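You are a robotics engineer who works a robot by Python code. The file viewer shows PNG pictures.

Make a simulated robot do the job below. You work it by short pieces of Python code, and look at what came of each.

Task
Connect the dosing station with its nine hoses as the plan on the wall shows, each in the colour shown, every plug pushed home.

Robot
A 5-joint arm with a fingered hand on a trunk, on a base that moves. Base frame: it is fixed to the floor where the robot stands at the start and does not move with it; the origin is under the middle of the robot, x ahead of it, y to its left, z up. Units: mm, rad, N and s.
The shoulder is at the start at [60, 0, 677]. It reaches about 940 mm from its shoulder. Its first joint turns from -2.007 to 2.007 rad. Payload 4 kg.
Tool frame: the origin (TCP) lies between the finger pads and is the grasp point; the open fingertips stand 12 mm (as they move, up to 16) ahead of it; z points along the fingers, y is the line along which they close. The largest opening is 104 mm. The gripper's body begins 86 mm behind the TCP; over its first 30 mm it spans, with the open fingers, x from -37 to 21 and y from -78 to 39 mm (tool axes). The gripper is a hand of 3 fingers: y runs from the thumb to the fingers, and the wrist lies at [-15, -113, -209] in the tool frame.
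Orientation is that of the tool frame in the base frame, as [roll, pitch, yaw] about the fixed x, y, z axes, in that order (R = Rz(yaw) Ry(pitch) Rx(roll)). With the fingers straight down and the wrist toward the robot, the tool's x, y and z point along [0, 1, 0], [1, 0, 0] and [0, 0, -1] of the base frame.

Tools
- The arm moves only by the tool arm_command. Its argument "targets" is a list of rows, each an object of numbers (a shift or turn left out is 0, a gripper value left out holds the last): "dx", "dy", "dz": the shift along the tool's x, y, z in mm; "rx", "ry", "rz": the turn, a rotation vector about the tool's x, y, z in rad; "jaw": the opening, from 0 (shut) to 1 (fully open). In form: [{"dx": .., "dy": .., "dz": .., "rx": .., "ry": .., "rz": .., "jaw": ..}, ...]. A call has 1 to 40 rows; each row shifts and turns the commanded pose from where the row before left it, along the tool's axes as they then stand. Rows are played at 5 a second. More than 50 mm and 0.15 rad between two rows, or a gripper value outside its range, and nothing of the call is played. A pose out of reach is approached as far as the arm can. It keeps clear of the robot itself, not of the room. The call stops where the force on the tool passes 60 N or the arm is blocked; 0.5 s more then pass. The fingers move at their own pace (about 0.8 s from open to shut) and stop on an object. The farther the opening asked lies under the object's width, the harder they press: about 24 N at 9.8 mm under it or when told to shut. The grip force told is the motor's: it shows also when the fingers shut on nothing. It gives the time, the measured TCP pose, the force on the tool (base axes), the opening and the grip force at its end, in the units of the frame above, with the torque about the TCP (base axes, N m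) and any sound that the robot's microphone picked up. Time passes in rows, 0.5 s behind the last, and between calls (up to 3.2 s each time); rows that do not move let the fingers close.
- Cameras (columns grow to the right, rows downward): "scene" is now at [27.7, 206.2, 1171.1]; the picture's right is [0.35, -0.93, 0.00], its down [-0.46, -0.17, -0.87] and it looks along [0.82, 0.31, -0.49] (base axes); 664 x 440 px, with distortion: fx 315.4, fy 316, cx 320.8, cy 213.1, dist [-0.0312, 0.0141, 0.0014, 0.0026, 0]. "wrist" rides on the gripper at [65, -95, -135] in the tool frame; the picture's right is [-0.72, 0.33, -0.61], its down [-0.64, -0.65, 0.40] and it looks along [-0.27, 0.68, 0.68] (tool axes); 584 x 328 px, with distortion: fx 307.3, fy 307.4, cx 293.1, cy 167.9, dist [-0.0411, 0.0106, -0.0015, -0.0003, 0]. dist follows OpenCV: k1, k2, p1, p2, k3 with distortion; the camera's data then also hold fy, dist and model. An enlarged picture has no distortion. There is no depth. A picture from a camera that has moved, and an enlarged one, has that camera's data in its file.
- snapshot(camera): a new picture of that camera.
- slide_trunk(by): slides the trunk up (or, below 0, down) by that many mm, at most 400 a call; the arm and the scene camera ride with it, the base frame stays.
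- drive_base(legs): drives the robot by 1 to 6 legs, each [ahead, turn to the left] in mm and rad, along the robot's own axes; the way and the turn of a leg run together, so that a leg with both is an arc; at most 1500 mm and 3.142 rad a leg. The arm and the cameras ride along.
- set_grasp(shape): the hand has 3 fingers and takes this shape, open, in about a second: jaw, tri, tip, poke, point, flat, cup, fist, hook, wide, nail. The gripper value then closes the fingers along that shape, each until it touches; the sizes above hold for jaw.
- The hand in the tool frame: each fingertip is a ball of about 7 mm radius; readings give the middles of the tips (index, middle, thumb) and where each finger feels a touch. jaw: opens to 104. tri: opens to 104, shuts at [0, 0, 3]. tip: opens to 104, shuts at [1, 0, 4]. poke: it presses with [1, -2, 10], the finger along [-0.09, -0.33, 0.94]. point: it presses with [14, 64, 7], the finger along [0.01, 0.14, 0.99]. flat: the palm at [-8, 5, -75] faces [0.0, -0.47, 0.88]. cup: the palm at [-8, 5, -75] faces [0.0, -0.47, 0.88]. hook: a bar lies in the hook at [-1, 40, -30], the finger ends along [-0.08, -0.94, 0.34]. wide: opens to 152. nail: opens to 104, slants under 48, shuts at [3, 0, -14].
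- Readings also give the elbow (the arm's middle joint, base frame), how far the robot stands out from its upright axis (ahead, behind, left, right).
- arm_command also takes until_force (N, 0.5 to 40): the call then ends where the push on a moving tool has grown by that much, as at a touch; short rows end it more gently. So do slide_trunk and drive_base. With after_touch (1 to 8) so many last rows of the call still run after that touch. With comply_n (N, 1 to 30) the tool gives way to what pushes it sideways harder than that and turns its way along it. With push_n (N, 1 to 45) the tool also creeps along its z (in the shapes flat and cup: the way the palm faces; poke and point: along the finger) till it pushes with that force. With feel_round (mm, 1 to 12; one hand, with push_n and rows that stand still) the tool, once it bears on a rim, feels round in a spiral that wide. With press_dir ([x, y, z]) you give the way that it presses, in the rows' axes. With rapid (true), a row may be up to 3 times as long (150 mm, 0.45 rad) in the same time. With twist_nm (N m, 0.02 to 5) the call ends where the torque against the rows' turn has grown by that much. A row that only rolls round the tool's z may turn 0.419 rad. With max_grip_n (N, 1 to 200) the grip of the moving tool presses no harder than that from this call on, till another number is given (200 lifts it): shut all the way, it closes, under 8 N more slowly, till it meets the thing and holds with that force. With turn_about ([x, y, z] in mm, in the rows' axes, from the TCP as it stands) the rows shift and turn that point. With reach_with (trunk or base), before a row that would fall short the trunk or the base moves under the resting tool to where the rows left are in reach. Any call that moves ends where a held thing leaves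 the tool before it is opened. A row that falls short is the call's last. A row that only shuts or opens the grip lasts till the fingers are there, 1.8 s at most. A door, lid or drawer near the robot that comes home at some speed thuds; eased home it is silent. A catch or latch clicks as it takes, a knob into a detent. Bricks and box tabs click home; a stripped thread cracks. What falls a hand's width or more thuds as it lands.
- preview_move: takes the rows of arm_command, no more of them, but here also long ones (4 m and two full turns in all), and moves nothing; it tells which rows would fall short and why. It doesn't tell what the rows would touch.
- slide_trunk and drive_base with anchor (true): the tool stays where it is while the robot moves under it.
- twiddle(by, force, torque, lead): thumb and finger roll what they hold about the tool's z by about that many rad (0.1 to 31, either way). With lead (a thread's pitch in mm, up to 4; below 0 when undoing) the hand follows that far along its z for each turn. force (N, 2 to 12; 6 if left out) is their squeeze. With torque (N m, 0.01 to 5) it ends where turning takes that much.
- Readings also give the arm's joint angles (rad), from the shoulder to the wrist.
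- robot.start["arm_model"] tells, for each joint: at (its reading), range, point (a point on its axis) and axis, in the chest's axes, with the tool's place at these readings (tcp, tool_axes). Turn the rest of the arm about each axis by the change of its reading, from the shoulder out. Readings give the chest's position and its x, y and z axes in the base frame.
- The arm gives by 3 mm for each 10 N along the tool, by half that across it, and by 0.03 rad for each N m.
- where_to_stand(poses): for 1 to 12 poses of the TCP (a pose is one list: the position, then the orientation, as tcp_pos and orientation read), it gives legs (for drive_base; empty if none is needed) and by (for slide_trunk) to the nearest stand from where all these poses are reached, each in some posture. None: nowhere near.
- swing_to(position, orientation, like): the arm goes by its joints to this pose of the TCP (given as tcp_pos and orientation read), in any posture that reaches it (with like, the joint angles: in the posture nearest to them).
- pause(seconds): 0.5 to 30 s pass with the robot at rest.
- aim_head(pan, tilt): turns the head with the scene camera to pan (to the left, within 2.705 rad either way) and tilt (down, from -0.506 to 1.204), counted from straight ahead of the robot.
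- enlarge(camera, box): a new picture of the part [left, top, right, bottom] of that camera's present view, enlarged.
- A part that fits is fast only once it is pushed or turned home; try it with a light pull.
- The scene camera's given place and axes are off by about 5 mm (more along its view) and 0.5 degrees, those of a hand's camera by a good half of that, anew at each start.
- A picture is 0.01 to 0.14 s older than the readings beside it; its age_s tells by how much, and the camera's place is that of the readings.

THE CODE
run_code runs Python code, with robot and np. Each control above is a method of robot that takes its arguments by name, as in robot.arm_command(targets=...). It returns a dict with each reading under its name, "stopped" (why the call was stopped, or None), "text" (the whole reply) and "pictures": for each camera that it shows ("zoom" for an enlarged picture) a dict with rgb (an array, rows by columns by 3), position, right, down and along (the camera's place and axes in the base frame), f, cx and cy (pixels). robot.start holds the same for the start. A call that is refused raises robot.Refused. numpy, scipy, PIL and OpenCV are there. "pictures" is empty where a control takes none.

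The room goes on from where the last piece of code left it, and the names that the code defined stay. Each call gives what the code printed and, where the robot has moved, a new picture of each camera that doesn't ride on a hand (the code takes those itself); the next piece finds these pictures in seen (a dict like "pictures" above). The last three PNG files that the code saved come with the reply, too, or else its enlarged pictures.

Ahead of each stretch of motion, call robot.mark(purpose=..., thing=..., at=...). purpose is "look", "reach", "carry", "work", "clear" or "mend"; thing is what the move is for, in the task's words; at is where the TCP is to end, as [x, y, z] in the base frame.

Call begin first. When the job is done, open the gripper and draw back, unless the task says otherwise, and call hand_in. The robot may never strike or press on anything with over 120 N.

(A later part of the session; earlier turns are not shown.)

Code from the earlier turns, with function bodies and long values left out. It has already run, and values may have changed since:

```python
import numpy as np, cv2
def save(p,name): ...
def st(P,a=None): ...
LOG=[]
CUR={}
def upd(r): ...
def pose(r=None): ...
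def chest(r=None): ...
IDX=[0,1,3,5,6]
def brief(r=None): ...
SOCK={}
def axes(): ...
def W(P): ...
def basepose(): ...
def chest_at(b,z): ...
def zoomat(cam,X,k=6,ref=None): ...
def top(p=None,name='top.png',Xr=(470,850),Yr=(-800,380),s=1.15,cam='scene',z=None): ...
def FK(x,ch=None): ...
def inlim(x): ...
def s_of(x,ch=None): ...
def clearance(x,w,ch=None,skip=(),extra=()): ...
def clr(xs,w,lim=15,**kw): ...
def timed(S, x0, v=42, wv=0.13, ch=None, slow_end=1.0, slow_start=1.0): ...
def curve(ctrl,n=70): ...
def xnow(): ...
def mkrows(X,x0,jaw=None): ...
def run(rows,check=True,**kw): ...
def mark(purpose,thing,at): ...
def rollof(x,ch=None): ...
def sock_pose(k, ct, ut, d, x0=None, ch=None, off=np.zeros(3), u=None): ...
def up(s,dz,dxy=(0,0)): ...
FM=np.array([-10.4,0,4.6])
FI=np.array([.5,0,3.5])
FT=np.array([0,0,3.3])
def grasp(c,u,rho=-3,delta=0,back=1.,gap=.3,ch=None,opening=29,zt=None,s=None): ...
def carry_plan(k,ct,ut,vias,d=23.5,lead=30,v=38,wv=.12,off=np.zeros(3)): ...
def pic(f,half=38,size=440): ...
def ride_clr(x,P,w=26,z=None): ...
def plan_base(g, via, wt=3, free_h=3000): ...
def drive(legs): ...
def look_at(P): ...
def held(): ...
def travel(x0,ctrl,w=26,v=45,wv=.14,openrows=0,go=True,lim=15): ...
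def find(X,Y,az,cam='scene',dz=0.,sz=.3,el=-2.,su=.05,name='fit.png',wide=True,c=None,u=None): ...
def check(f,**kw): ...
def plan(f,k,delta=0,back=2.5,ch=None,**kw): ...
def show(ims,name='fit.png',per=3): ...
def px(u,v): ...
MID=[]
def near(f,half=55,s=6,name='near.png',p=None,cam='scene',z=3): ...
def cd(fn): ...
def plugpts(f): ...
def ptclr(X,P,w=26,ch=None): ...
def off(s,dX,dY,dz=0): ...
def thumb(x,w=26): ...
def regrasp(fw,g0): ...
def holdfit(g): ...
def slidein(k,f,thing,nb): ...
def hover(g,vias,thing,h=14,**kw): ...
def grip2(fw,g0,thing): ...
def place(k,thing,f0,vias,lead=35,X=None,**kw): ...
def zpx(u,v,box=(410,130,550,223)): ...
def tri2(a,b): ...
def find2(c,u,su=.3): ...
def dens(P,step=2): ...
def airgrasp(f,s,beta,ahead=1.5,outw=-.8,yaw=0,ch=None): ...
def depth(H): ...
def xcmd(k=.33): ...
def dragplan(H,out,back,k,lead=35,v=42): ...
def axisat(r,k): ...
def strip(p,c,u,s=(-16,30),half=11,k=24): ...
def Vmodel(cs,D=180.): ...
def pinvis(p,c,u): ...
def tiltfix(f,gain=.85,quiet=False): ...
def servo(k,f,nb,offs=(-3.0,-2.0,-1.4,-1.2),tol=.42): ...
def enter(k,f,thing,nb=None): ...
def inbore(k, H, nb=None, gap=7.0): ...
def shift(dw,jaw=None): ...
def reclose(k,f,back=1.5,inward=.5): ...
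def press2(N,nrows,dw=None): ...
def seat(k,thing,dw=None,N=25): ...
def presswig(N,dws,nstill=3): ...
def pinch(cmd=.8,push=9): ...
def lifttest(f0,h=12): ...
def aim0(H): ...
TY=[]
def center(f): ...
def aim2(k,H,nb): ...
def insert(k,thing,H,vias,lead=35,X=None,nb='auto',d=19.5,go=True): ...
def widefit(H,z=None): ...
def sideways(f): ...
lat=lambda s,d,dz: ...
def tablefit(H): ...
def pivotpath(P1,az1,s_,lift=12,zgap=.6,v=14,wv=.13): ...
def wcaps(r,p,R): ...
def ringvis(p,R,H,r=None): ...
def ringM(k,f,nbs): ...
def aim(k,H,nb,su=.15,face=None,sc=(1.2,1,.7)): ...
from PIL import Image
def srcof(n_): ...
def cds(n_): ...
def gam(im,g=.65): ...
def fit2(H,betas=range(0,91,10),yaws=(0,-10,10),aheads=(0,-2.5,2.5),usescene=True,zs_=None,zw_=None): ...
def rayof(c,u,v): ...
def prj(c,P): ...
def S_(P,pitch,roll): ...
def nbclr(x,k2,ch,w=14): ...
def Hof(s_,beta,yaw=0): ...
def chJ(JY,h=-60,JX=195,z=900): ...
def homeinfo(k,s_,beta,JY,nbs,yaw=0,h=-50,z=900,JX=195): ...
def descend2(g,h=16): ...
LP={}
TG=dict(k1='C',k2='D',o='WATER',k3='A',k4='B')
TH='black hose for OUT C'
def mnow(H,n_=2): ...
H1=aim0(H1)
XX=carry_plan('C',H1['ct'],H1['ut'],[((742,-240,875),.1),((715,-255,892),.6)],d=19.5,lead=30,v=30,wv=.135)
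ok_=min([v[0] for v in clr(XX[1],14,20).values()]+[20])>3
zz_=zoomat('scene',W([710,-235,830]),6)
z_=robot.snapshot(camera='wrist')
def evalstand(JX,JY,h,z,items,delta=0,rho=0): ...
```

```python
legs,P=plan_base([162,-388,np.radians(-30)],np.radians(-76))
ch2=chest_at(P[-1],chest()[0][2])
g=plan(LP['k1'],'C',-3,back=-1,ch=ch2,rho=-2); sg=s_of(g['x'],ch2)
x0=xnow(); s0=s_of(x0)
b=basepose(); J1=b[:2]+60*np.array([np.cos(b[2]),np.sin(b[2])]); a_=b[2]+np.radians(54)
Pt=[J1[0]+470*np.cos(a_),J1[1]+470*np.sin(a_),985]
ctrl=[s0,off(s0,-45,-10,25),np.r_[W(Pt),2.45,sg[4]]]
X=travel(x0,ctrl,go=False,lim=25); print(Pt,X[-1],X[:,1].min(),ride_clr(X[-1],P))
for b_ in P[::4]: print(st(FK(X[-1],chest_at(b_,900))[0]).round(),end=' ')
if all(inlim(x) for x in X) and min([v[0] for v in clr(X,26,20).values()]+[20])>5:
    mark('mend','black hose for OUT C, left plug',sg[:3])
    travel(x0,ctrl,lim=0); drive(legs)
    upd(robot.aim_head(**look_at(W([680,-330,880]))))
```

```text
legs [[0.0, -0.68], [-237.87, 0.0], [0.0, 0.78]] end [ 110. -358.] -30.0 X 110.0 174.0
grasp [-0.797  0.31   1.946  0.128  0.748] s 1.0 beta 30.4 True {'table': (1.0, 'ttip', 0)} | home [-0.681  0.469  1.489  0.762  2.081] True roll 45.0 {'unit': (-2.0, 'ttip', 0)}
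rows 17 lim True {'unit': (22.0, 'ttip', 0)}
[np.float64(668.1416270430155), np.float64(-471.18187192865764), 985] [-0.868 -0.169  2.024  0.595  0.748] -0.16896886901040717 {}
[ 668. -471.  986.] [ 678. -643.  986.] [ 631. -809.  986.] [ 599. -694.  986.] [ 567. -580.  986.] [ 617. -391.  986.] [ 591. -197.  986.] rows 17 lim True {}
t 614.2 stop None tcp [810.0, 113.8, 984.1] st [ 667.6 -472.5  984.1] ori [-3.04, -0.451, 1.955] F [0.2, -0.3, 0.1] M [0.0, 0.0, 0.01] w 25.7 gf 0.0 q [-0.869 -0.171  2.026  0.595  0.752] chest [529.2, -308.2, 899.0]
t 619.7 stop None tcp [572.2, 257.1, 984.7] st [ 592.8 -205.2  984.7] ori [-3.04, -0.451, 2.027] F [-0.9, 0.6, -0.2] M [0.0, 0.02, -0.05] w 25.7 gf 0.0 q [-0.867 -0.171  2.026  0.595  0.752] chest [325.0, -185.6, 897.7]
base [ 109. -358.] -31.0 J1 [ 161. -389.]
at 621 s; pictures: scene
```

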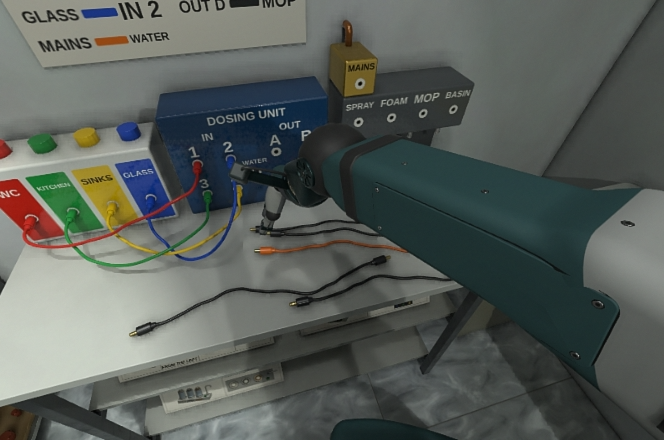

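```python
g=plan(LP['k1'],'C',-3,back=-1,rho=-2)
r=hover(g,[((690,-235,930),.8)],'black hose for OUT C, left plug',h=15)
fw=check(LP['k1'],name=None); g=plan(fw,'C',-3,back=-1,rho=-2)
z_=robot.snapshot(camera='wrist'); Image.fromarray(gam(z_['pictures']['wrist']['rgb'],.8)).resize((1168,656)).save('c.png')
show([fw['im'],near(fw,half=40,s=5.5)])
```

```text
grasp [-0.816  0.311  1.94   0.132  0.749] s 1.0 beta 30.4 True {'table': (1.0, 'ttip', 0)} | home [-0.7    0.471  1.481  0.766  2.083] True roll 45.0 {'unit': (-2.0, 'ttip', 0)}
rows 9 lim True {}
t 623.2 stop None tcp [658.2, 350.1, 849.3] st [ 719.2 -196.5  849.3] ori [-3.104, -0.488, 2.009] F [-0.3, 0.1, 0.1] M [0.02, 0.01, 0.03] w 25.8 gf 0.1 q [-0.815  0.29   1.922  0.169  0.747] chest [325.1, -185.6, 897.7]
plug [ 717.1 -194.7  829.7] az 76.0 el -2.3 [74] 1.0 shift [-1.4  0.1  0. ]
grasp [-0.817  0.308  1.943  0.134  0.745] s 1.0 beta 30.0 True {'table': (1.0, 'ttip', 0)} | home [-0.7    0.474  1.475  0.775  2.077] True roll 45.0 {'unit': (-2.0, 'ttip', 0)}
at 623 s; pictures: scene, c.png, fit.png
```

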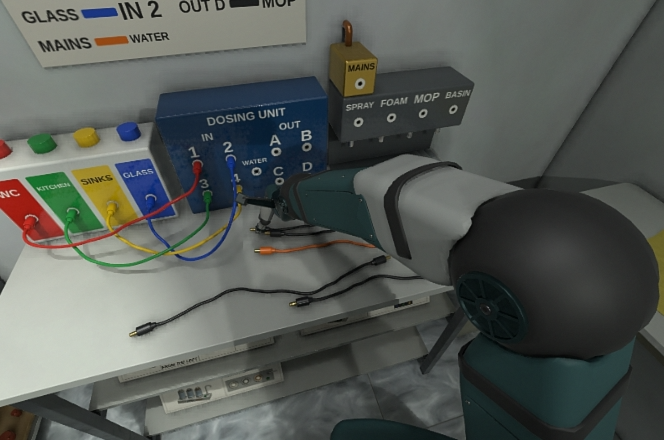

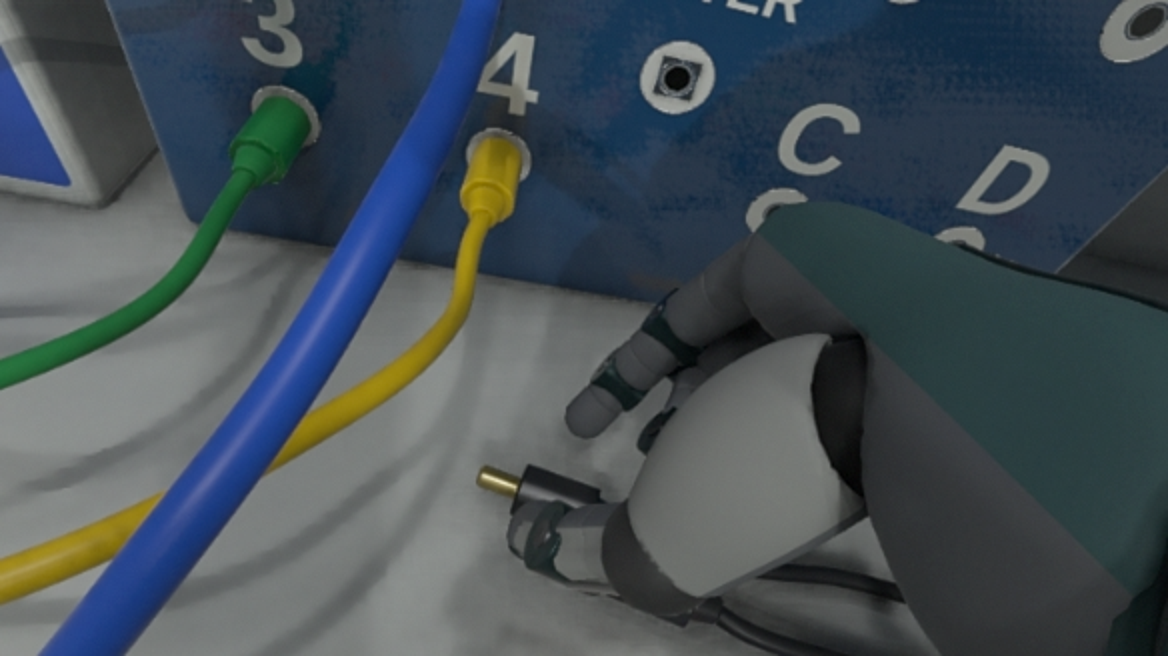

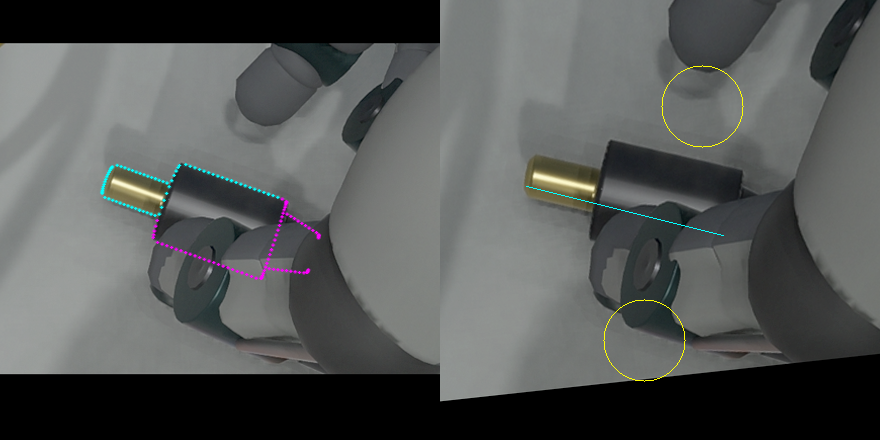

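```python
g=plan(fw,'C',-3,back=-2,rho=-2)
f0=grip2(fw,g,TH+', left plug')
mark('carry',TH,SOCK['C']-30*axes()[0])
H1,m=lifttest(f0); print(m); show([f0['im'],H1['im']] if m<9 else [f0['im']])
```

```text
grasp [-0.819  0.31   1.941  0.133  0.747] s 1.0 beta 30.1 True {'table': (1.0, 'ttip', 0)} | home [-0.7    0.476  1.472  0.775  2.078] True roll 45.0 {'unit': (-3.0, 'ttip', 0)}
t 624.9 stop None tcp [655.7, 349.3, 832.9] st [ 716.8 -195.3  832.9] ori [-3.103, -0.488, 2.01] F [0.6, -0.1, 1.5] M [0.03, -0.04, 0.0] w 25.9 gf 0.1 q [-0.819  0.309  1.948  0.124  0.749] chest [325.0, -185.7, 897.8]
  > touch: [[-4.5, 20.5, 11.4], -, -]
   at touch [ 0. -1. -1.]
t 627.0 stop None tcp [654.8, 349.0, 832.4] st [ 715.9 -194.9  832.4] ori [-3.11, -0.491, 2.012] F [2.9, 1.3, 7.7] M [0.07, -0.04, -0.01] w 9.6 gf 23.7 q [-0.817  0.311  1.951  0.113  0.749] chest [325.0, -186.0, 897.7]
  > mean force: [2.34, 0.78, 7.59]
  > touch: [[-0.1, 10.0, 4.9], -, [-0.1, -7.1, 3.1]]
   tips [1.7, 13.3, 3.2] [0.3, -13.1, 1.5] mid [-8.4, -3.6, -54.1]
plug [ 718.1 -195.4  829.7] az 73.8 el -3.4 [74] 1.0 shift [ 2.8 -0.5  0. ]
   ct [ 0.3 -0.1  1.3] beta 31.6 yaw -1.0 ahead 1.2 outward -1.75
t 627.9 stop None tcp [654.1, 348.6, 841.8] st [ 715.2 -194.7  841.8] ori [-3.099, -0.491, 2.005] F [-0.2, -0.3, 0.2] M [-0.02, -0.03, 0.03] w 9.0 gf 10.9 q [-0.82   0.293  1.943  0.147  0.754] chest [325.0, -185.5, 897.7]
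  > touch: [[-0.2, 9.0, 4.9], -, [0.5, -7.9, 4.4]]
in hand [ 0.2  -0.99  1.39] beta 31.5 yaw -0.1 az 72.9 el -3.5 inl [81] 1.00
   pin 12.52 (q 0.26 0.22) cos fit 0.080 by pin 0.094
   m [-0.4  1.5] axis-tp -1.6 gf 10.9
0.5354730042150024
at 628 s; pictures: scene, fit.png
```

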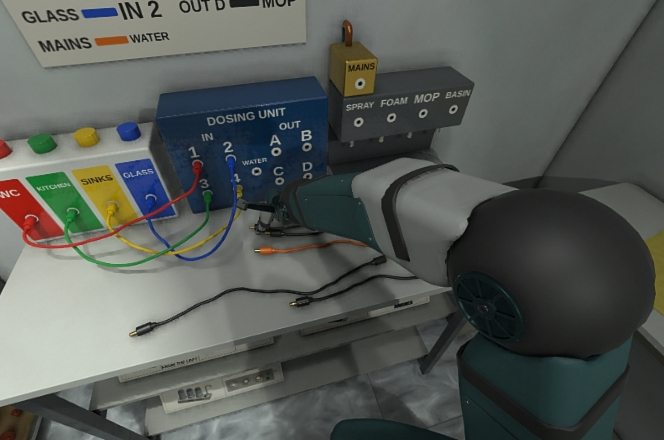

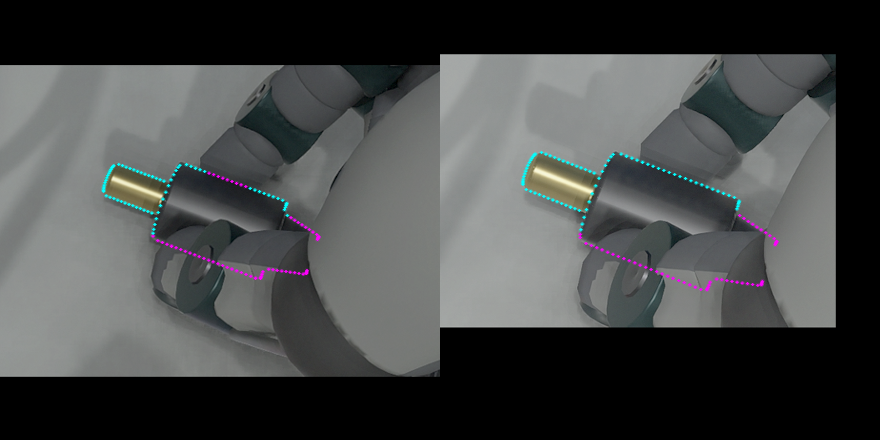

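```python
del TY[:]; center(H1)
XX=carry_plan('C',H1['ct'],H1['ut'],[((712,-197,885),.03),((668,-222,950),.35),((700,-255,915),.85)],d=18,lead=22,v=32,wv=.135)
def approach(k,thing,H,XX,nb):
    x0,X=XX; assert all(inlim(x) for x in X)
    mark('carry',thing,FK(X[-1])[0]); r=run(mkrows(X,x0))
    f=aim2(k,H,nb); del MID[:]; MID.append(f); return f
def tilt(f): return float(np.degrees(np.arccos(f['u']@axes()[0])))
f=approach('C',TH,H1,XX,'C'); ok=False
if held() and f['frac']>.7 and tilt(f)<6:
    mark('work',TH,SOCK['C']-14*axes()[0]); f=servo('C',f,'C')
    if held() and f['frac']>.7 and np.hypot(*f['err'][1:])<1: f=enter('C',f,TH,'C'); MID.append(f); print(f['err'])
show([pic(q_) for q_ in MID[-3:]])
```

```text
rows 17 lim True path {'table': (13.6, 'ttip', 0)} pin gap 4.8 home {'unit': (2.0, 'ttip', 0)} roll 46.0 q [-0.704  0.45   1.527  0.72   2.108]
t 631.8 stop None tcp [748.9, 346.5, 882.4] st [ 782.7 -261.3  882.4] ori [-2.26, -0.378, 0.34] F [-0.5, -0.3, 0.2] M [0.01, 0.0, -0.01] w 10.3 gf 10.5 q [-0.709  0.405  1.593  0.702  2.107] chest [325.1, -185.5, 897.7]
  > touch: [[1.5, 8.8, 4.5], -, [0.3, -6.9, 3.5]]
in hand [ 0.01 -0.89  2.79] beta 34.2 yaw -5.2 az 5.7 el 2.1 inl [80] 0.99 | ring [ 0.1 -0.3 -2.1] 55/82 | tip-ring [-3.2  2.7  4. ]
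   pin 12.52 (q 0.17 0.19) cos fit 0.076 by pin 0.094
   -> az 5.9 el 1.4 slid 0.7 tip-ring [-3.1  3.   3.1] m 0.2
at 632 s; pictures: scene, fit.png
```

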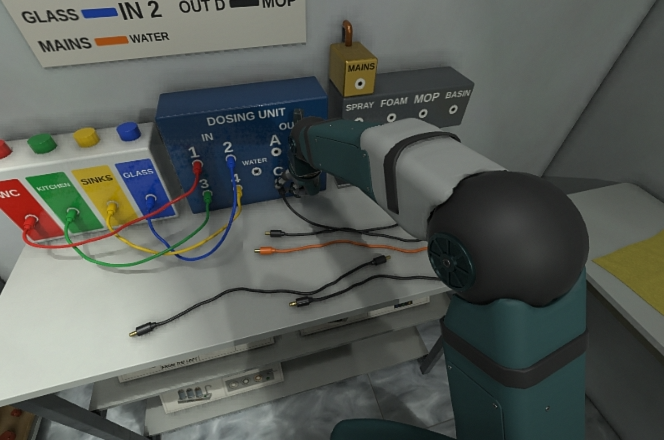

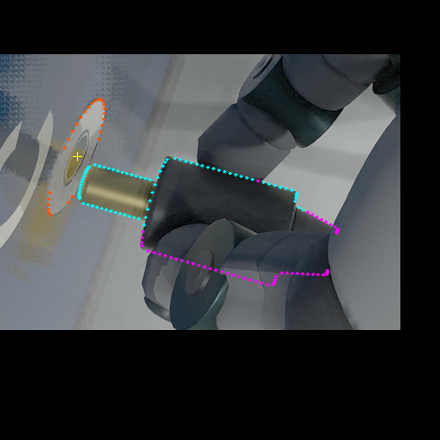

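```python
NB=['C','D','A']
f=aim2('C',f,NB)
if held() and f['frac']>.7:
    mark('work',TH,SOCK['C']-14*axes()[0]); f=servo('C',f,NB)
    if held() and f['frac']>.7 and np.hypot(*f['err'][1:])<1: f=enter('C',f,TH,NB); MID.append(f); print(f['err'])
show([pic(q_) for q_ in MID[-3:]])
```

```text
in hand [-0.44 -3.63  4.25] beta 35.9 yaw -5.2 az 6.9 el 0.9 inl [22] 0.28
   wide [0.2 0.7 2.2] beta 23.5 yaw -5.6 az -1.6 el 9.8 [22] 0.27
   rings [('C', 42, [-0.0, -0.5, -1.5]), ('D', 90, [-0.2, -0.7, -0.9]), ('A', 86, [-0.2, -0.2, -1.0])] -> [-0.3 -0.6 -0.6]
   pin 14.82 (q 0.01 0.19) cos fit -0.086 by pin -0.150
   -> az -1.6 el 9.8 slid 0.3 tip-ring [-3.1 -1.7  5.1] m 0.2
at 634 s; pictures: fit.png
```

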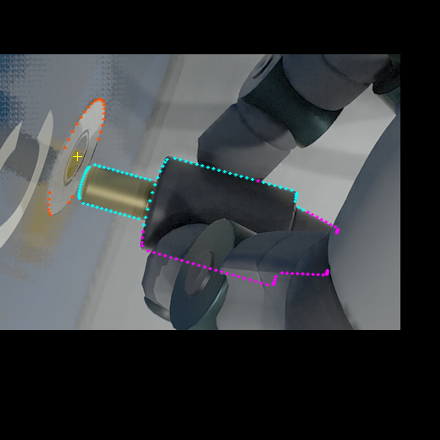

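```python
z_=robot.snapshot(camera='wrist'); Image.fromarray(gam(z_['pictures']['wrist']['rgb'],.7)).resize((1168,656)).save('c.png')
z2=robot.snapshot(camera='scene'); save(z2['pictures']['scene']['rgb'],'b.png'); show([pic(f)])
```

```text
at 634 s; pictures: c.png, b.png, fit.png
```

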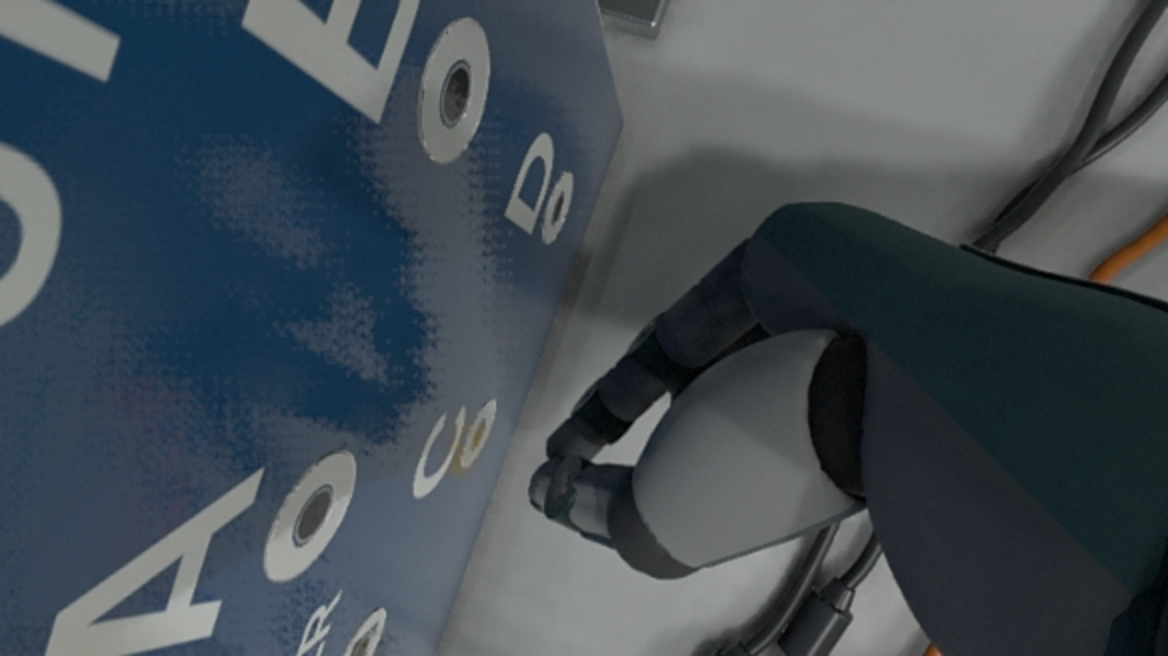

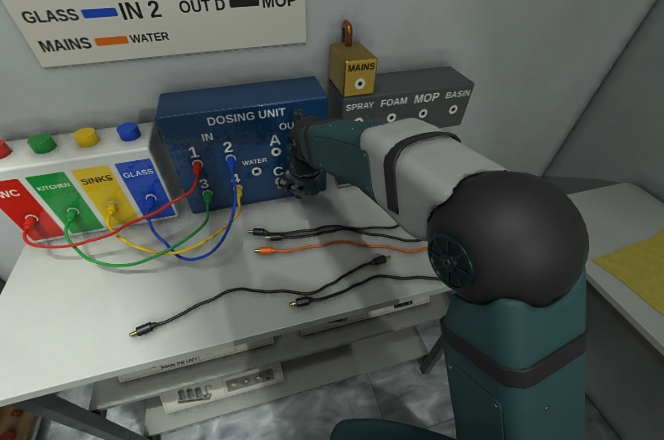

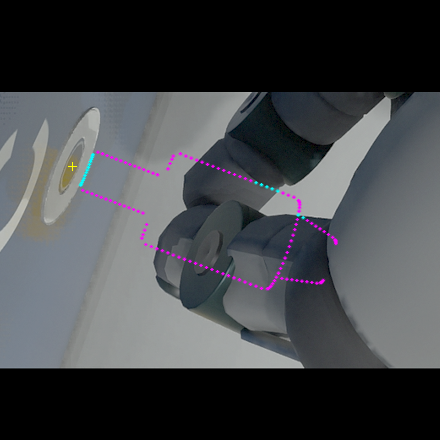

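```python
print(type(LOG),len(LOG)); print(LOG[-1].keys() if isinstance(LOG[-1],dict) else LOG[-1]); print(srcof('upd')); print(srcof('brief'))
```

```text
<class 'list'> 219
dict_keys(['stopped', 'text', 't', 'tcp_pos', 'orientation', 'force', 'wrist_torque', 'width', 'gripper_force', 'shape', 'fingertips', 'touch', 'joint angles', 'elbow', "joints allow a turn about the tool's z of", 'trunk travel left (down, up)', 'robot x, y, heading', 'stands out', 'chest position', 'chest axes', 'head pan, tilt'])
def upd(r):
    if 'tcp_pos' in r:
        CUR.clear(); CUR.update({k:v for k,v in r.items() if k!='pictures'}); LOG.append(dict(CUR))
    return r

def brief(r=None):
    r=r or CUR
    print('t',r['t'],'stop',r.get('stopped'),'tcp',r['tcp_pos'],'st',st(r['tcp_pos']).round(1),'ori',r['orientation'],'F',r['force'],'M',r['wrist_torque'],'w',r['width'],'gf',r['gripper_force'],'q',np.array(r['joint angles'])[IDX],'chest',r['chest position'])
at 634 s; pictures: none, as the robot has not moved
```

```python
for L in LOG:
    t_=L['touch']
    if L['gripper_force']>4 and t_ and t_[0] is not None and t_[2] is not None:
        T_=np.array(L['fingertips']); P_=st(L['tcp_pos']).round().astype(int)
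        print(f"{L['t']:.0f} {L['shape'][:3]} {P_.tolist()} w{L['width']:.0f} g{L['gripper_force']:.0f} q5 {L['joint angles'][IDX[4]]:.1f} I{T_[0].tolist()}{t_[0]} T{T_[2].tolist()}{t_[2]} F{np.linalg.norm(L['force']):.0f}".replace(', ',','))
    elif L['stopped'] and 'left the' in L['stopped']: print(f"{L['t']:.0f} LOST")
```

```text
Traceback (most recent call last):
  File "code252", line 2, in <module>
    t_=L['touch']
       ~^^^^^^^^^
KeyError: 'touch'
at 634 s; pictures: none, as the robot has not moved
```

```python
for L in LOG:
    t_=L.get('touch')
    if L['gripper_force']>4 and t_ and t_[0] is not None and t_[2] is not None:
        T_=np.array(L['fingertips']); P_=st(L['tcp_pos']).round().astype(int)
        print(f"{L['t']:.0f} {L['shape'][:3]} {P_.tolist()} w{L['width']:.0f} g{L['gripper_force']:.0f} r{L['joint angles'][IDX[4]]:.1f} I{T_[0].tolist()}{t_[0]} T{T_[2].tolist()}{t_[2]}".replace(', ',','))
    elif L['stopped'] and 'left the' in L['stopped']: print(f"{L['t']:.0f} LOST")
```

```text
105,901] w11 g4 r2.0 I[1.4,8.9,4.1][0.1,4.5,5.8] T[3.6,-8.6,1.3][0.5,-6.0,4.7]
206 tip [600,-312,832] w9 g24 r-0.8 I[1.2,12.7,3.7][0.0,8.6,5.3] T[-0.1,-13.9,2.4][-0.5,-8.0,3.4]
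210 tip [779,-90,882] w9 g11 r-2.1 I[1.9,12.1,5.3][1.0,8.5,4.7] T[0.1,-13.4,2.8][0.9,-8.3,2.9]
212 tip [789,-87,882] w10 g17 r-2.1 I[6.9,8.9,3.3][7.7,7.9,2.8] T[1.4,-13.0,3.5][1.6,-7.8,3.2]
215 tip [794,-85,881] w8 g24 r-2.0 I[0.6,9.5,3.8][0.4,10.5,4.0] T[5.6,-11.1,1.2][6.2,-5.9,3.7]
216 tip [796,-86,882] w8 g24 r-2.0 I[0.6,9.5,3.8][1.5,9.4,3.6] T[8.8,-11.0,1.9][8.3,-5.9,2.7]
220 tip [786,-85,883] w9 g24 r-2.2 I[1.0,11.0,4.0][1.5,7.1,3.8] T[-0.9,-12.3,4.3][1.1,-9.1,4.2]
222 tip [797,-84,883] w9 g24 r-2.2 I[1.0,11.0,4.0][0.8,8.0,5.5] T[2.2,-12.6,1.7][2.2,-9.0,2.8]
224 tip [792,-86,882] w9 g24 r-2.2 I[0.7,12.1,4.8][0.7,7.9,5.1] T[-0.9,-13.4,0.9][0.8,-7.6,3.1]
234 tip [589,231,833] w12 g11 r0.7 I[0.1,12.9,4.3][0.1,8.7,2.8] T[0.9,-12.9,3.2][0.5,-8.6,4.0]
237 tip [775,189,897] w12 g11 r2.2 I[0.1,12.9,4.3][-0.2,8.4,4.4] T[-0.6,-14.2,3.0][0.9,-8.2,2.8]
240 tip [789,190,896] w11 g21 r2.2 I[0.9,12.4,4.0][-0.1,9.0,3.4] T[0.3,-12.8,3.4][1.0,-7.6,2.6]
242 tip [801,188,898] w12 g25 r2.2 I[-0.2,12.6,3.2][0.1,9.5,2.9] T[-1.9,-12.1,2.6][-1.7,-7.5,2.0]
243 tip [796,189,897] w12 g24 r2.2 I[0.9,12.3,2.8][1.3,8.3,3.9] T[2.4,-12.7,2.6][1.9,-8.0,2.8]
254 tip [532,290,833] w13 g19 r0.7 I[0.6,11.7,3.9][-0.8,7.9,4.0] T[0.7,-12.5,3.1][1.1,-8.0,4.2]
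258 tip [776,267,895] w14 g11 r2.3 I[0.9,13.4,2.8][-1.1,7.7,3.4] T[1.3,-12.7,1.9][1.3,-8.1,3.4]
276 tip [694,-346,832] w8 g24 r-1.0 I[0.7,12.0,4.4][1.9,9.4,6.1] T[-1.6,-12.8,2.7][-0.3,-7.7,3.4]
280 tip [780,-158,964] w8 g10 r-2.4 I[0.7,12.0,4.4][0.1,7.9,4.2] T[-0.3,-13.7,3.2][0.0,-8.0,3.0]
281 tip [785,-156,965] w8 g11 r-2.4 I[0.7,12.0,4.4][0.6,8.4,4.6] T[-0.3,-13.7,3.2][-0.2,-8.4,2.7]
285 tip [792,-156,964] w7 g20 r-2.4 I[1.6,11.9,5.0][0.7,7.7,3.9] T[0.3,-13.2,3.0][0.2,-8.3,3.5]
286 tip [798,-157,966] w8 g23 r-2.4 I[0.8,10.7,4.2][1.0,8.4,2.9] T[2.2,-13.3,2.6][1.7,-8.4,3.2]
287 tip [802,-156,966] w8 g24 r-2.4 I[0.8,10.7,4.2][0.2,8.5,6.0] T[2.3,-13.7,3.1][1.0,-9.6,3.4]
289 tip [801,-156,966] w7 g24 r-2.4 I[0.8,10.7,4.2][0.0,7.5,3.8] T[0.2,-13.7,2.9][0.0,-9.5,2.2]
307 tip [531,-63,832] w10 g24 r-0.8 I[-0.4,12.0,5.2][2.0,11.2,7.0] T[-0.1,-14.2,2.8][-0.6,-8.5,3.9]
312 tip [779,-87,966] w9 g10 r-2.5 I[0.6,11.9,4.3][1.0,8.6,5.0] T[0.2,-12.9,3.2][1.1,-8.0,4.5]
331 tip [666,241,833] w10 g9 r0.8 I[0.7,12.1,5.1][-2.9,12.4,8.9] T[1.2,-16.4,5.1][-2.9,-16.3,10.2]
331 tip [666,243,832] w12 g24 r0.8 I[0.9,11.1,4.5][-0.5,8.3,4.9] T[1.7,-14.3,2.7][1.4,-10.0,4.0]
332 tip [665,242,842] w12 g11 r0.8 I[0.9,11.1,4.5][-0.2,6.5,3.9] T[1.3,-14.8,3.2][1.2,-10.0,2.9]
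338 tip [778,269,897] w12 g11 r2.3 I[1.1,12.3,4.0][1.2,6.2,3.6] T[1.5,-15.4,3.7][1.8,-9.7,2.2]
340 tip [784,268,896] w12 g11 r2.2 I[1.1,12.3,4.0][0.7,7.1,4.1] T[1.5,-15.4,3.7][2.5,-9.3,2.8]
342 tip [787,268,895] w12 g18 r2.2 I[5.2,11.7,4.2][4.4,7.6,4.3] T[-0.4,-12.6,2.0][0.8,-7.9,3.2]
343 tip [783,268,895] w12 g11 r2.2 I[1.4,11.7,3.6][0.5,6.7,4.7] T[3.3,-14.2,2.8][3.7,-8.9,3.6]
343 tip [781,268,895] w12 g10 r2.1 I[1.4,11.7,3.6][0.7,7.3,3.8] T[3.3,-14.2,2.8][3.2,-8.8,3.7]
344 tip [785,268,896] w12 g10 r2.1 I[1.4,11.7,3.6][0.8,7.4,3.9] T[2.4,-15.0,3.3][2.3,-8.7,2.8]
345 tip [786,266,895] w12 g11 r2.1 I[1.4,11.7,3.6][1.3,7.2,3.7] T[2.4,-15.0,3.3][2.2,-8.8,3.4]
347 tip [790,268,893] w10 g16 r2.1 I[1.4,11.7,3.6][1.9,8.4,4.3] T[1.3,-14.3,3.1][1.2,-9.4,2.7]
349 tip [800,266,896] w9 g24 r2.1 I[0.3,11.4,3.7][0.8,8.3,3.4] T[-4.6,-12.3,2.3][-5.4,-8.4,1.9]
350 tip [803,266,897] w9 g24 r2.1 I[0.3,11.4,3.7][-0.2,8.5,3.8] T[-6.5,-13.2,2.2][-6.7,-8.0,2.3]
355 tip [792,268,893] w11 g24 r2.4 I[0.8,12.2,3.5][1.7,7.3,2.1] T[-0.7,-12.9,2.9][0.0,-8.6,2.5]
356 tip [792,269,894] w11 g24 r2.4 I[1.3,11.7,4.1][1.5,9.2,3.2] T[0.2,-12.7,2.5][0.9,-7.6,2.2]
358 tip [800,269,896] w12 g25 r2.4 I[0.4,13.3,3.8][-0.2,9.9,2.3] T[-6.0,-11.2,1.6][-4.8,-6.2,0.9]
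359 tip [802,269,897] w12 g24 r2.4 I[0.4,13.3,3.8][-0.1,8.6,3.2] T[-8.3,-9.8,0.7][-6.8,-5.9,0.8]
360 tip [803,270,896] w12 g24 r2.4 I[-0.2,13.7,4.6][0.1,10.9,4.5] T[-8.1,-9.0,0.6][-6.8,-5.1,-0.4]
365 tip [774,268,895] w3 g5 r2.4 I[4.3,7.4,4.0][3.8,3.6,7.4] T[0.8,-10.9,3.2][0.8,-5.2,4.7]
366 tip [774,268,897] w1 g8 r2.4 I[1.4,7.0,3.9][2.2,2.9,6.3] T[0.4,-10.8,3.4][0.3,-4.2,5.3]
368 tip [781,267,898] w0 g13 r2.4 I[1.0,7.8,5.2][1.5,6.7,7.2] T[-1.4,-9.1,3.3][-1.4,-3.5,4.1]
369 tip [782,266,897] w0 g6 r2.4 I[1.0,7.8,5.2][2.2,7.1,7.5] T[-1.4,-9.1,3.3][-1.9,-4.4,4.2]
370 tip [777,267,897] w0 g4 r2.4 I[1.0,4.7,4.3][0.8,1.9,6.5] T[1.3,-9.8,4.2][0.0,-4.9,6.8]
386 tip [644,36,834] w0 g22 r-0.8 I[0.8,8.9,5.0][3.1,12.7,13.5] T[-0.3,-8.4,4.1][3.3,-12.3,12.6]
407 tip [588,10,832] w8 g24 r-0.8 I[-0.3,14.5,5.3][2.1,15.2,11.5] T[-0.9,-12.9,3.1][-0.1,-7.2,2.8]
408 tip [586,10,843] w9 g11 r-0.8 I[0.6,12.3,4.3][0.4,8.6,4.8] T[-1.5,-13.4,3.0][-0.5,-7.2,2.9]
412 tip [786,-89,966] w10 g10 r-2.2 I[0.6,12.3,4.3][-0.2,8.7,3.9] T[-4.2,-12.0,2.4][-3.0,-6.4,2.2]
444 tip [591,9,831] w9 g24 r0.2 I[0.7,11.1,3.9][0.8,7.2,5.5] T[-0.1,-14.8,2.6][0.4,-11.0,4.4]
447 LOST
453 tip [632,0,833] w7 g13 r-0.4 I[0.1,14.6,5.8][2.0,17.3,12.7] T[0.1,-14.1,4.2][-1.5,-7.4,3.8]
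454 tip [632,0,833] w5 g24 r-0.4 I[0.4,14.4,5.1][1.5,11.0,6.2] T[0.0,-11.3,3.1][-0.2,-7.3,2.8]
455 tip [631,-1,844] w4 g11 r-0.4 I[0.2,13.7,5.2][1.0,9.5,5.4] T[-0.5,-13.2,3.3][-1.5,-8.6,3.8]
458 tip [780,-87,968] w3 g24 r-1.5 I[0.7,13.3,6.2][1.9,10.0,4.2] T[0.3,-10.6,3.3][0.0,-6.9,3.3]
473 tip [639,-60,917] w3 g11 r-1.4 I[0.7,13.3,6.2][0.5,8.4,5.3] T[-0.4,-14.2,3.3][-0.6,-8.1,3.9]
503 tip [772,-88,967] w2 g11 r-2.3 I[0.0,12.5,6.1][-0.5,8.4,4.7] T[0.3,-12.4,3.1][0.0,-8.5,4.2]
516 tip [570,-41,895] w2 g24 r-1.7 I[0.5,12.4,6.1][0.9,9.2,4.7] T[0.2,-12.1,2.9][0.6,-7.9,4.4]
522 tip [774,-81,968] w1 g11 r-2.3 I[2.1,13.1,5.4][1.4,9.5,4.7] T[-0.8,-12.9,4.1][-0.3,-8.5,3.2]
533 tip [776,-87,967] w1 g11 r-2.4 I[3.2,11.8,6.4][1.8,8.5,4.5] T[-2.1,-12.7,3.0][-1.6,-8.6,4.1]
536 tip [777,-86,967] w1 g11 r-2.4 I[3.2,11.8,6.4][1.8,9.3,5.5] T[-2.1,-12.7,3.0][-1.6,-8.4,3.5]
538 tip [777,-87,968] w1 g11 r-2.4 I[3.2,11.8,6.4][2.2,7.4,5.4] T[-2.1,-12.7,3.0][-1.5,-7.5,4.6]
543 tip [784,-86,968] w2 g18 r-2.4 I[1.0,13.1,6.4][1.7,9.8,4.8] T[-0.9,-12.3,3.9][-0.4,-7.9,4.6]
548 tip [796,-85,969] w2 g24 r-2.4 I[0.6,13.1,6.0][0.8,9.7,5.6] T[1.8,-10.6,3.3][2.6,-5.5,3.9]
549 tip [793,-86,968] w1 g24 r-2.4 I[0.6,13.1,6.0][0.4,9.0,5.3] T[1.8,-10.6,3.3][2.5,-7.3,5.5]
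560 tip [671,-496,831] w20 g24 r-0.6 I[4.1,10.7,1.3][5.0,8.6,5.2] T[-2.1,-12.5,0.8][-1.3,-8.6,2.3]
564 tip [745,-707,834] w16 g18 r-0.6 I[1.4,12.5,2.6][1.7,7.7,3.4] T[-0.1,-14.6,2.3][0.2,-9.3,3.3]
566 LOST
572 tip [658,-454,832] w7 g21 r-0.6 I[-0.4,15.1,5.4][2.0,15.6,10.4] T[0.0,-13.2,4.5][1.0,-9.7,6.4]
575 tip [697,-432,1037] w10 g12 r-0.6 I[1.2,12.1,3.8][0.5,7.3,3.8] T[0.1,-12.6,3.0][0.1,-7.8,2.7]
579 tip [550,-657,840] w10 g10 r-0.7 I[-0.6,13.1,4.8][0.0,9.0,3.5] T[0.1,-12.6,3.0][1.6,-7.7,3.3]
580 tip [550,-659,835] w10 g11 r-0.7 I[-0.6,13.1,4.8][0.2,9.9,4.1] T[0.1,-12.6,3.0][1.7,-7.9,2.8]
600 tip [750,-234,832] w11 g24 r0.7 I[0.5,10.9,4.0][-0.3,7.2,4.1] T[2.5,-15.7,3.1][2.2,-10.8,3.5]
601 tip [750,-236,842] w11 g11 r0.7 I[1.3,10.7,4.3][0.0,6.8,4.1] T[-0.2,-14.8,2.6][-0.2,-10.2,4.1]
602 tip [750,-235,842] w11 g11 r0.7 I[1.3,10.7,4.3][1.4,7.4,4.1] T[0.0,-16.2,3.5][0.3,-9.2,4.3]
602 tip [750,-235,842] w11 g10 r0.7 I[1.3,10.7,4.3][1.3,6.9,4.0] T[0.0,-16.2,3.5][0.9,-10.2,4.2]
603 tip [750,-235,842] w12 g11 r0.7 I[1.3,10.7,4.3][0.8,6.9,4.3] T[2.2,-15.0,3.1][2.4,-9.9,4.0]
607 tip [781,-261,880] w13 g11 r2.5 I[1.3,10.7,4.3][-0.1,7.3,3.7] T[1.9,-15.6,1.5][1.0,-9.2,4.2]
609 tip [784,-264,880] w13 g11 r2.7 I[1.3,10.7,4.3][0.8,7.1,4.4] T[2.1,-14.4,1.8][1.5,-8.5,5.0]
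610 LOST
627 tip [716,-195,832] w10 g24 r0.7 I[1.7,13.3,3.2][-0.1,10.0,4.9] T[0.3,-13.1,1.5][-0.1,-7.1,3.1]
628 tip [715,-195,842] w9 g11 r0.8 I[0.0,13.0,5.5][-0.2,9.0,4.9] T[0.4,-13.1,2.6][0.5,-7.9,4.4]
632 tip [783,-261,882] w10 g10 r2.1 I[1.6,13.3,5.1][1.5,8.8,4.5] T[0.4,-13.1,2.6][0.3,-6.9,3.5]
at 634 s; pictures: none, as the robot has not moved
```

```python
print({L['shape'] for L in LOG})
for L in LOG:
    if L['t']>205: break
    t_=L.get('touch'); T_=np.array(L['fingertips']); P_=st(L['tcp_pos']).round().astype(int)
    print(f"{L['t']:.0f} {L['shape'][:4]} {P_.tolist()} w{L['width']:.0f} g{L['gripper_force']:.0f} r{L['joint angles'][IDX[4]]:.1f} {'LOST' if L['stopped'] and 'left the' in L['stopped'] else ''} {[x_ is not None for x_ in t_] if t_ else ''}".replace(', ',',').replace('True','1').replace('False','0'),end=' ;')
```

```text
{'jaw', 'tip'}
7 jaw [288,103,1455] w104 g0 r0.0   ;12 jaw [379,-358,1032] w37 g0 r0.0   ;13 jaw [379,-358,1032] w38 g0 r-0.0   ;19 jaw [654,-419,1033] w38 g0 r-0.0   ;20 jaw [654,-419,1033] w38 g0 r-0.0   ;24 jaw [690,87,863] w32 g0 r0.6   ;26 jaw [688,84,837] w32 g0 r0.6  [0,0,1] ;29 jaw [689,83,837] w9 g20 r0.7  [1,1,1] ;31 jaw [689,84,853] w0 g22 r0.7 LOST  ;32 tip [689,84,853] w97 g0 r0.7   ;34 tip [683,85,838] w25 g0 r0.8   ;36 tip [685,86,833] w28 g0 r0.8  [1,0,0] ;37 tip [683,85,833] w9 g24 r0.8  [1,0,1] ;39 tip [684,85,864] w9 g25 r0.8  [1,0,1] ;44 tip [773,24,893] w9 g24 r2.5  [1,0,1] ;45 tip [773,24,893] w0 g24 r2.5   ;49 tip [725,87,848] w25 g0 r0.8   ;51 tip [726,88,834] w26 g0 r0.8  [0,0,1] ;53 tip [726,88,832] w10 g8 r0.8  [1,0,1] ;55 tip [726,87,863] w12 g4 r0.8  [1,0,1] ;59 tip [726,88,862] w12 g4 r0.8  [1,0,1] ;61 tip [730,58,902] w11 g6 r1.6  [1,0,1] ;64 tip [775,25,896] w10 g6 r2.4  [1,0,1] ;76 tip [774,25,896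] w12 g6 r2.4  [1,0,1] ;86 tip [774,25,896] w12 g6 r2.4  [1,0,1] ;94 tip [785,19,897] w12 g8 r2.4  [1,0,1] ;96 tip [778,24,895] w0 g2 r2.6 LOST  ;101 tip [536,49,965] w26 g0 r0.7   ;108 tip [660,54,964] w26 g0 r0.7   ;109 tip [660,54,964] w26 g0 r0.7   ;111 tip [736,84,848] w26 g0 r0.6   ;113 tip [735,85,833] w25 g0 r0.6  [0,0,1] ;115 tip [736,85,832] w16 g24 r0.6  [1,0,1] ;119 tip [776,28,896] w15 g24 r2.1  [1,0,1] ;121 tip [790,30,897] w15 g25 r2.1  [1,0,1] ;124 tip [792,29,896] w16 g24 r2.1  [1,0,1] ;125 tip [797,29,897] w16 g24 r2.1  [1,0,1] ;127 tip [804,29,896] w16 g24 r2.1  [1,0,1] ;128 tip [801,30,898] w16 g24 r2.1  [1,0,1] ;130 tip [802,30,896] w26 g0 r2.1   ;135 tip [758,-575,844] w26 g0 r-0.7   ;137 tip [763,-571,833] w26 g0 r-0.7  [0,0,1] ;138 tip [763,-571,833] w9 g11 r-0.7  [1,0,1] ;139 tip [763,-571,833] w8 g24 r-0.7  [1,0,1] ;143 tip [674,-226,1257] w8 g11 r-1.2  [1,0,1] ;152 tip [772,-156,881] w8 g10 r-1.8  [1,0,1] ;154 tip [787,-155,882] w8 g18 r-1.7  [1,0,1] ;156 tip [795,-154,881] w8 g24 r-1.7  [1,0,1] ;160 tip [797,-156,882] w23 g0 r-1.9   ;162 tip [787,-157,882] w13 g24 r-1.9  [1,0,1] ;163 tip [796,-156,882] w13 g24 r-1.9  [1,0,1] ;165 tip [794,-157,883] w13 g24 r-1.9  [1,0,1] ;167 tip [793,-159,883] w25 g0 r-1.9   ;172 tip [673,-53,992] w25 g0 r0.8   ;178 tip [672,128,993] w25 g0 r0.8   ;179 tip [672,128,993] w25 g0 r0.8   ;181 tip [692,190,846] w25 g0 r0.9   ;183 tip [690,188,831] w25 g0 r0.9  [0,0,1] ;184 tip [690,189,831] w9 g24 r0.9  [1,0,1] ;187 tip [774,107,898] w12 g11 r2.0  [1,0,1] ;190 tip [789,104,895] w10 g19 r2.0  [1,0,1] ;191 tip [789,105,898] w10 g23 r2.0  [1,0,1] ;193 tip [803,104,901] w9 g12 r2.0  [1,0,1] ;195 tip [798,105,901] w11 g4 r2.0  [1,0,1] ;197 tip [800,102,902] w24 g0 r2.0   ;203 tip [604,-311,844] w24 g0 r-0.8   ;204 tip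 [600,-312,832] w24 g0 r-0.8  [0,0,1] ;
at 634 s; pictures: none, as the robot has not moved
```

```python
print(FI,FT,FM)
print(px(257,231).round())
x0=xnow(); s0=s_of(x0); sg=s_of(g['x'])
ctrl=[s0,off(s0,-40,0,20),np.r_[W([705,-235,925]),sg[3:]]]
mark('mend','black hose for OUT C, left plug',sg[:3])
r=travel(x0,ctrl,w=27)
fs=find(717,-195,76,'scene',name=None)
r=upd(robot.set_grasp(shape='nail')); brief(); print(CUR['fingertips'])
show([fs['im']])
```

```text
[0.5 0.  3.5] [0.  0.  3.3] [-10.4   0.    4.6]
[ 713. -187.  830.]
rows 15 lim True {}
t 637.4 stop None tcp [674.8, 312.7, 926.3] st [ 705.6 -235.1  926.3] ori [-3.102, -0.486, 1.946] F [-0.5, 0.7, -0.1] M [0.03, 0.03, -0.03] w 24.6 gf 0.1 q [-0.756  0.124  1.902  0.356  0.749] chest [325.0, -185.6, 897.7]
plug [ 710.7 -189.3  829.7] az 69.8 el -2.9 [134] 0.99 shift [-6.3  5.7  0. ]
t 638.3 stop None tcp [674.7, 312.9, 926.3] st [ 705.7 -234.8  926.3] ori [-3.102, -0.489, 1.944] F [0.4, 0.2, -0.6] M [0.01, 0.01, 0.01] w 99.7 gf 0.0 q [-0.756  0.124  1.902  0.356  0.75 ] chest [325.0, -185.6, 897.7]
[[0.1, 58.4, 2.6], [-9.5, -3.3, -46.5], [0.0, -57.7, 1.7]]
at 638 s; pictures: scene, fit.png
```

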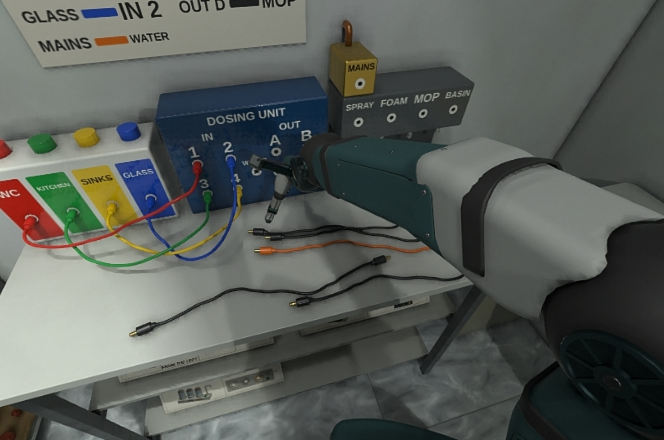

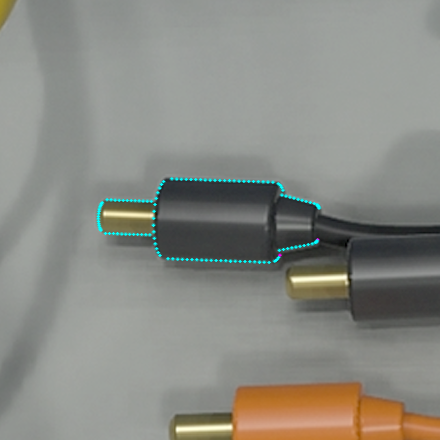

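```python
g=plan(fs,'C',0,back=-1); sg=s_of(g['x'])
x0=xnow(); s0=s_of(x0)
X=timed(curve([s0,np.r_[W([708,-205,905]),sg[3:]],up(sg,35),up(sg,14)],40),x0,v=18)
r=run(mkrows(X,x0,27)); print(CUR['fingertips'],len(X))
z_=robot.snapshot(camera='wrist'); Image.fromarray(gam(z_['pictures']['wrist']['rgb'],.8)).resize((1168,656)).save('c.png')
p,R=pose(); zz_=zoomat('scene',p,6); save(gam(zz_['rgb'],.8),'b.png')
```

```text
grasp [-0.826  0.283  2.039 -0.027  0.84 ] s 1.0 beta 36.8 True {'table': (-0.2, 'ttip', 0)} | home [-0.706  0.43   1.582  0.624  2.18 ] True roll 48.0 {'unit': (-2.0, 'ttip', 0)}
t 640.7 stop None tcp [646.7, 348.2, 847.3] st [ 709.5 -190.   847.3] ori [3.14, -0.592, 1.973] F [-0.6, 0.1, -0.7] M [0.03, 0.03, 0.03] w 26.9 gf 0.2 q [-0.827  0.257  2.03   0.009  0.841] chest [325.0, -185.6, 897.7]
[[1.3, 21.3, -14.0], [-9.4, -4.6, -47.4], [2.0, -20.9, -14.9]] 10
at 641 s; pictures: scene, c.png, b.png
```

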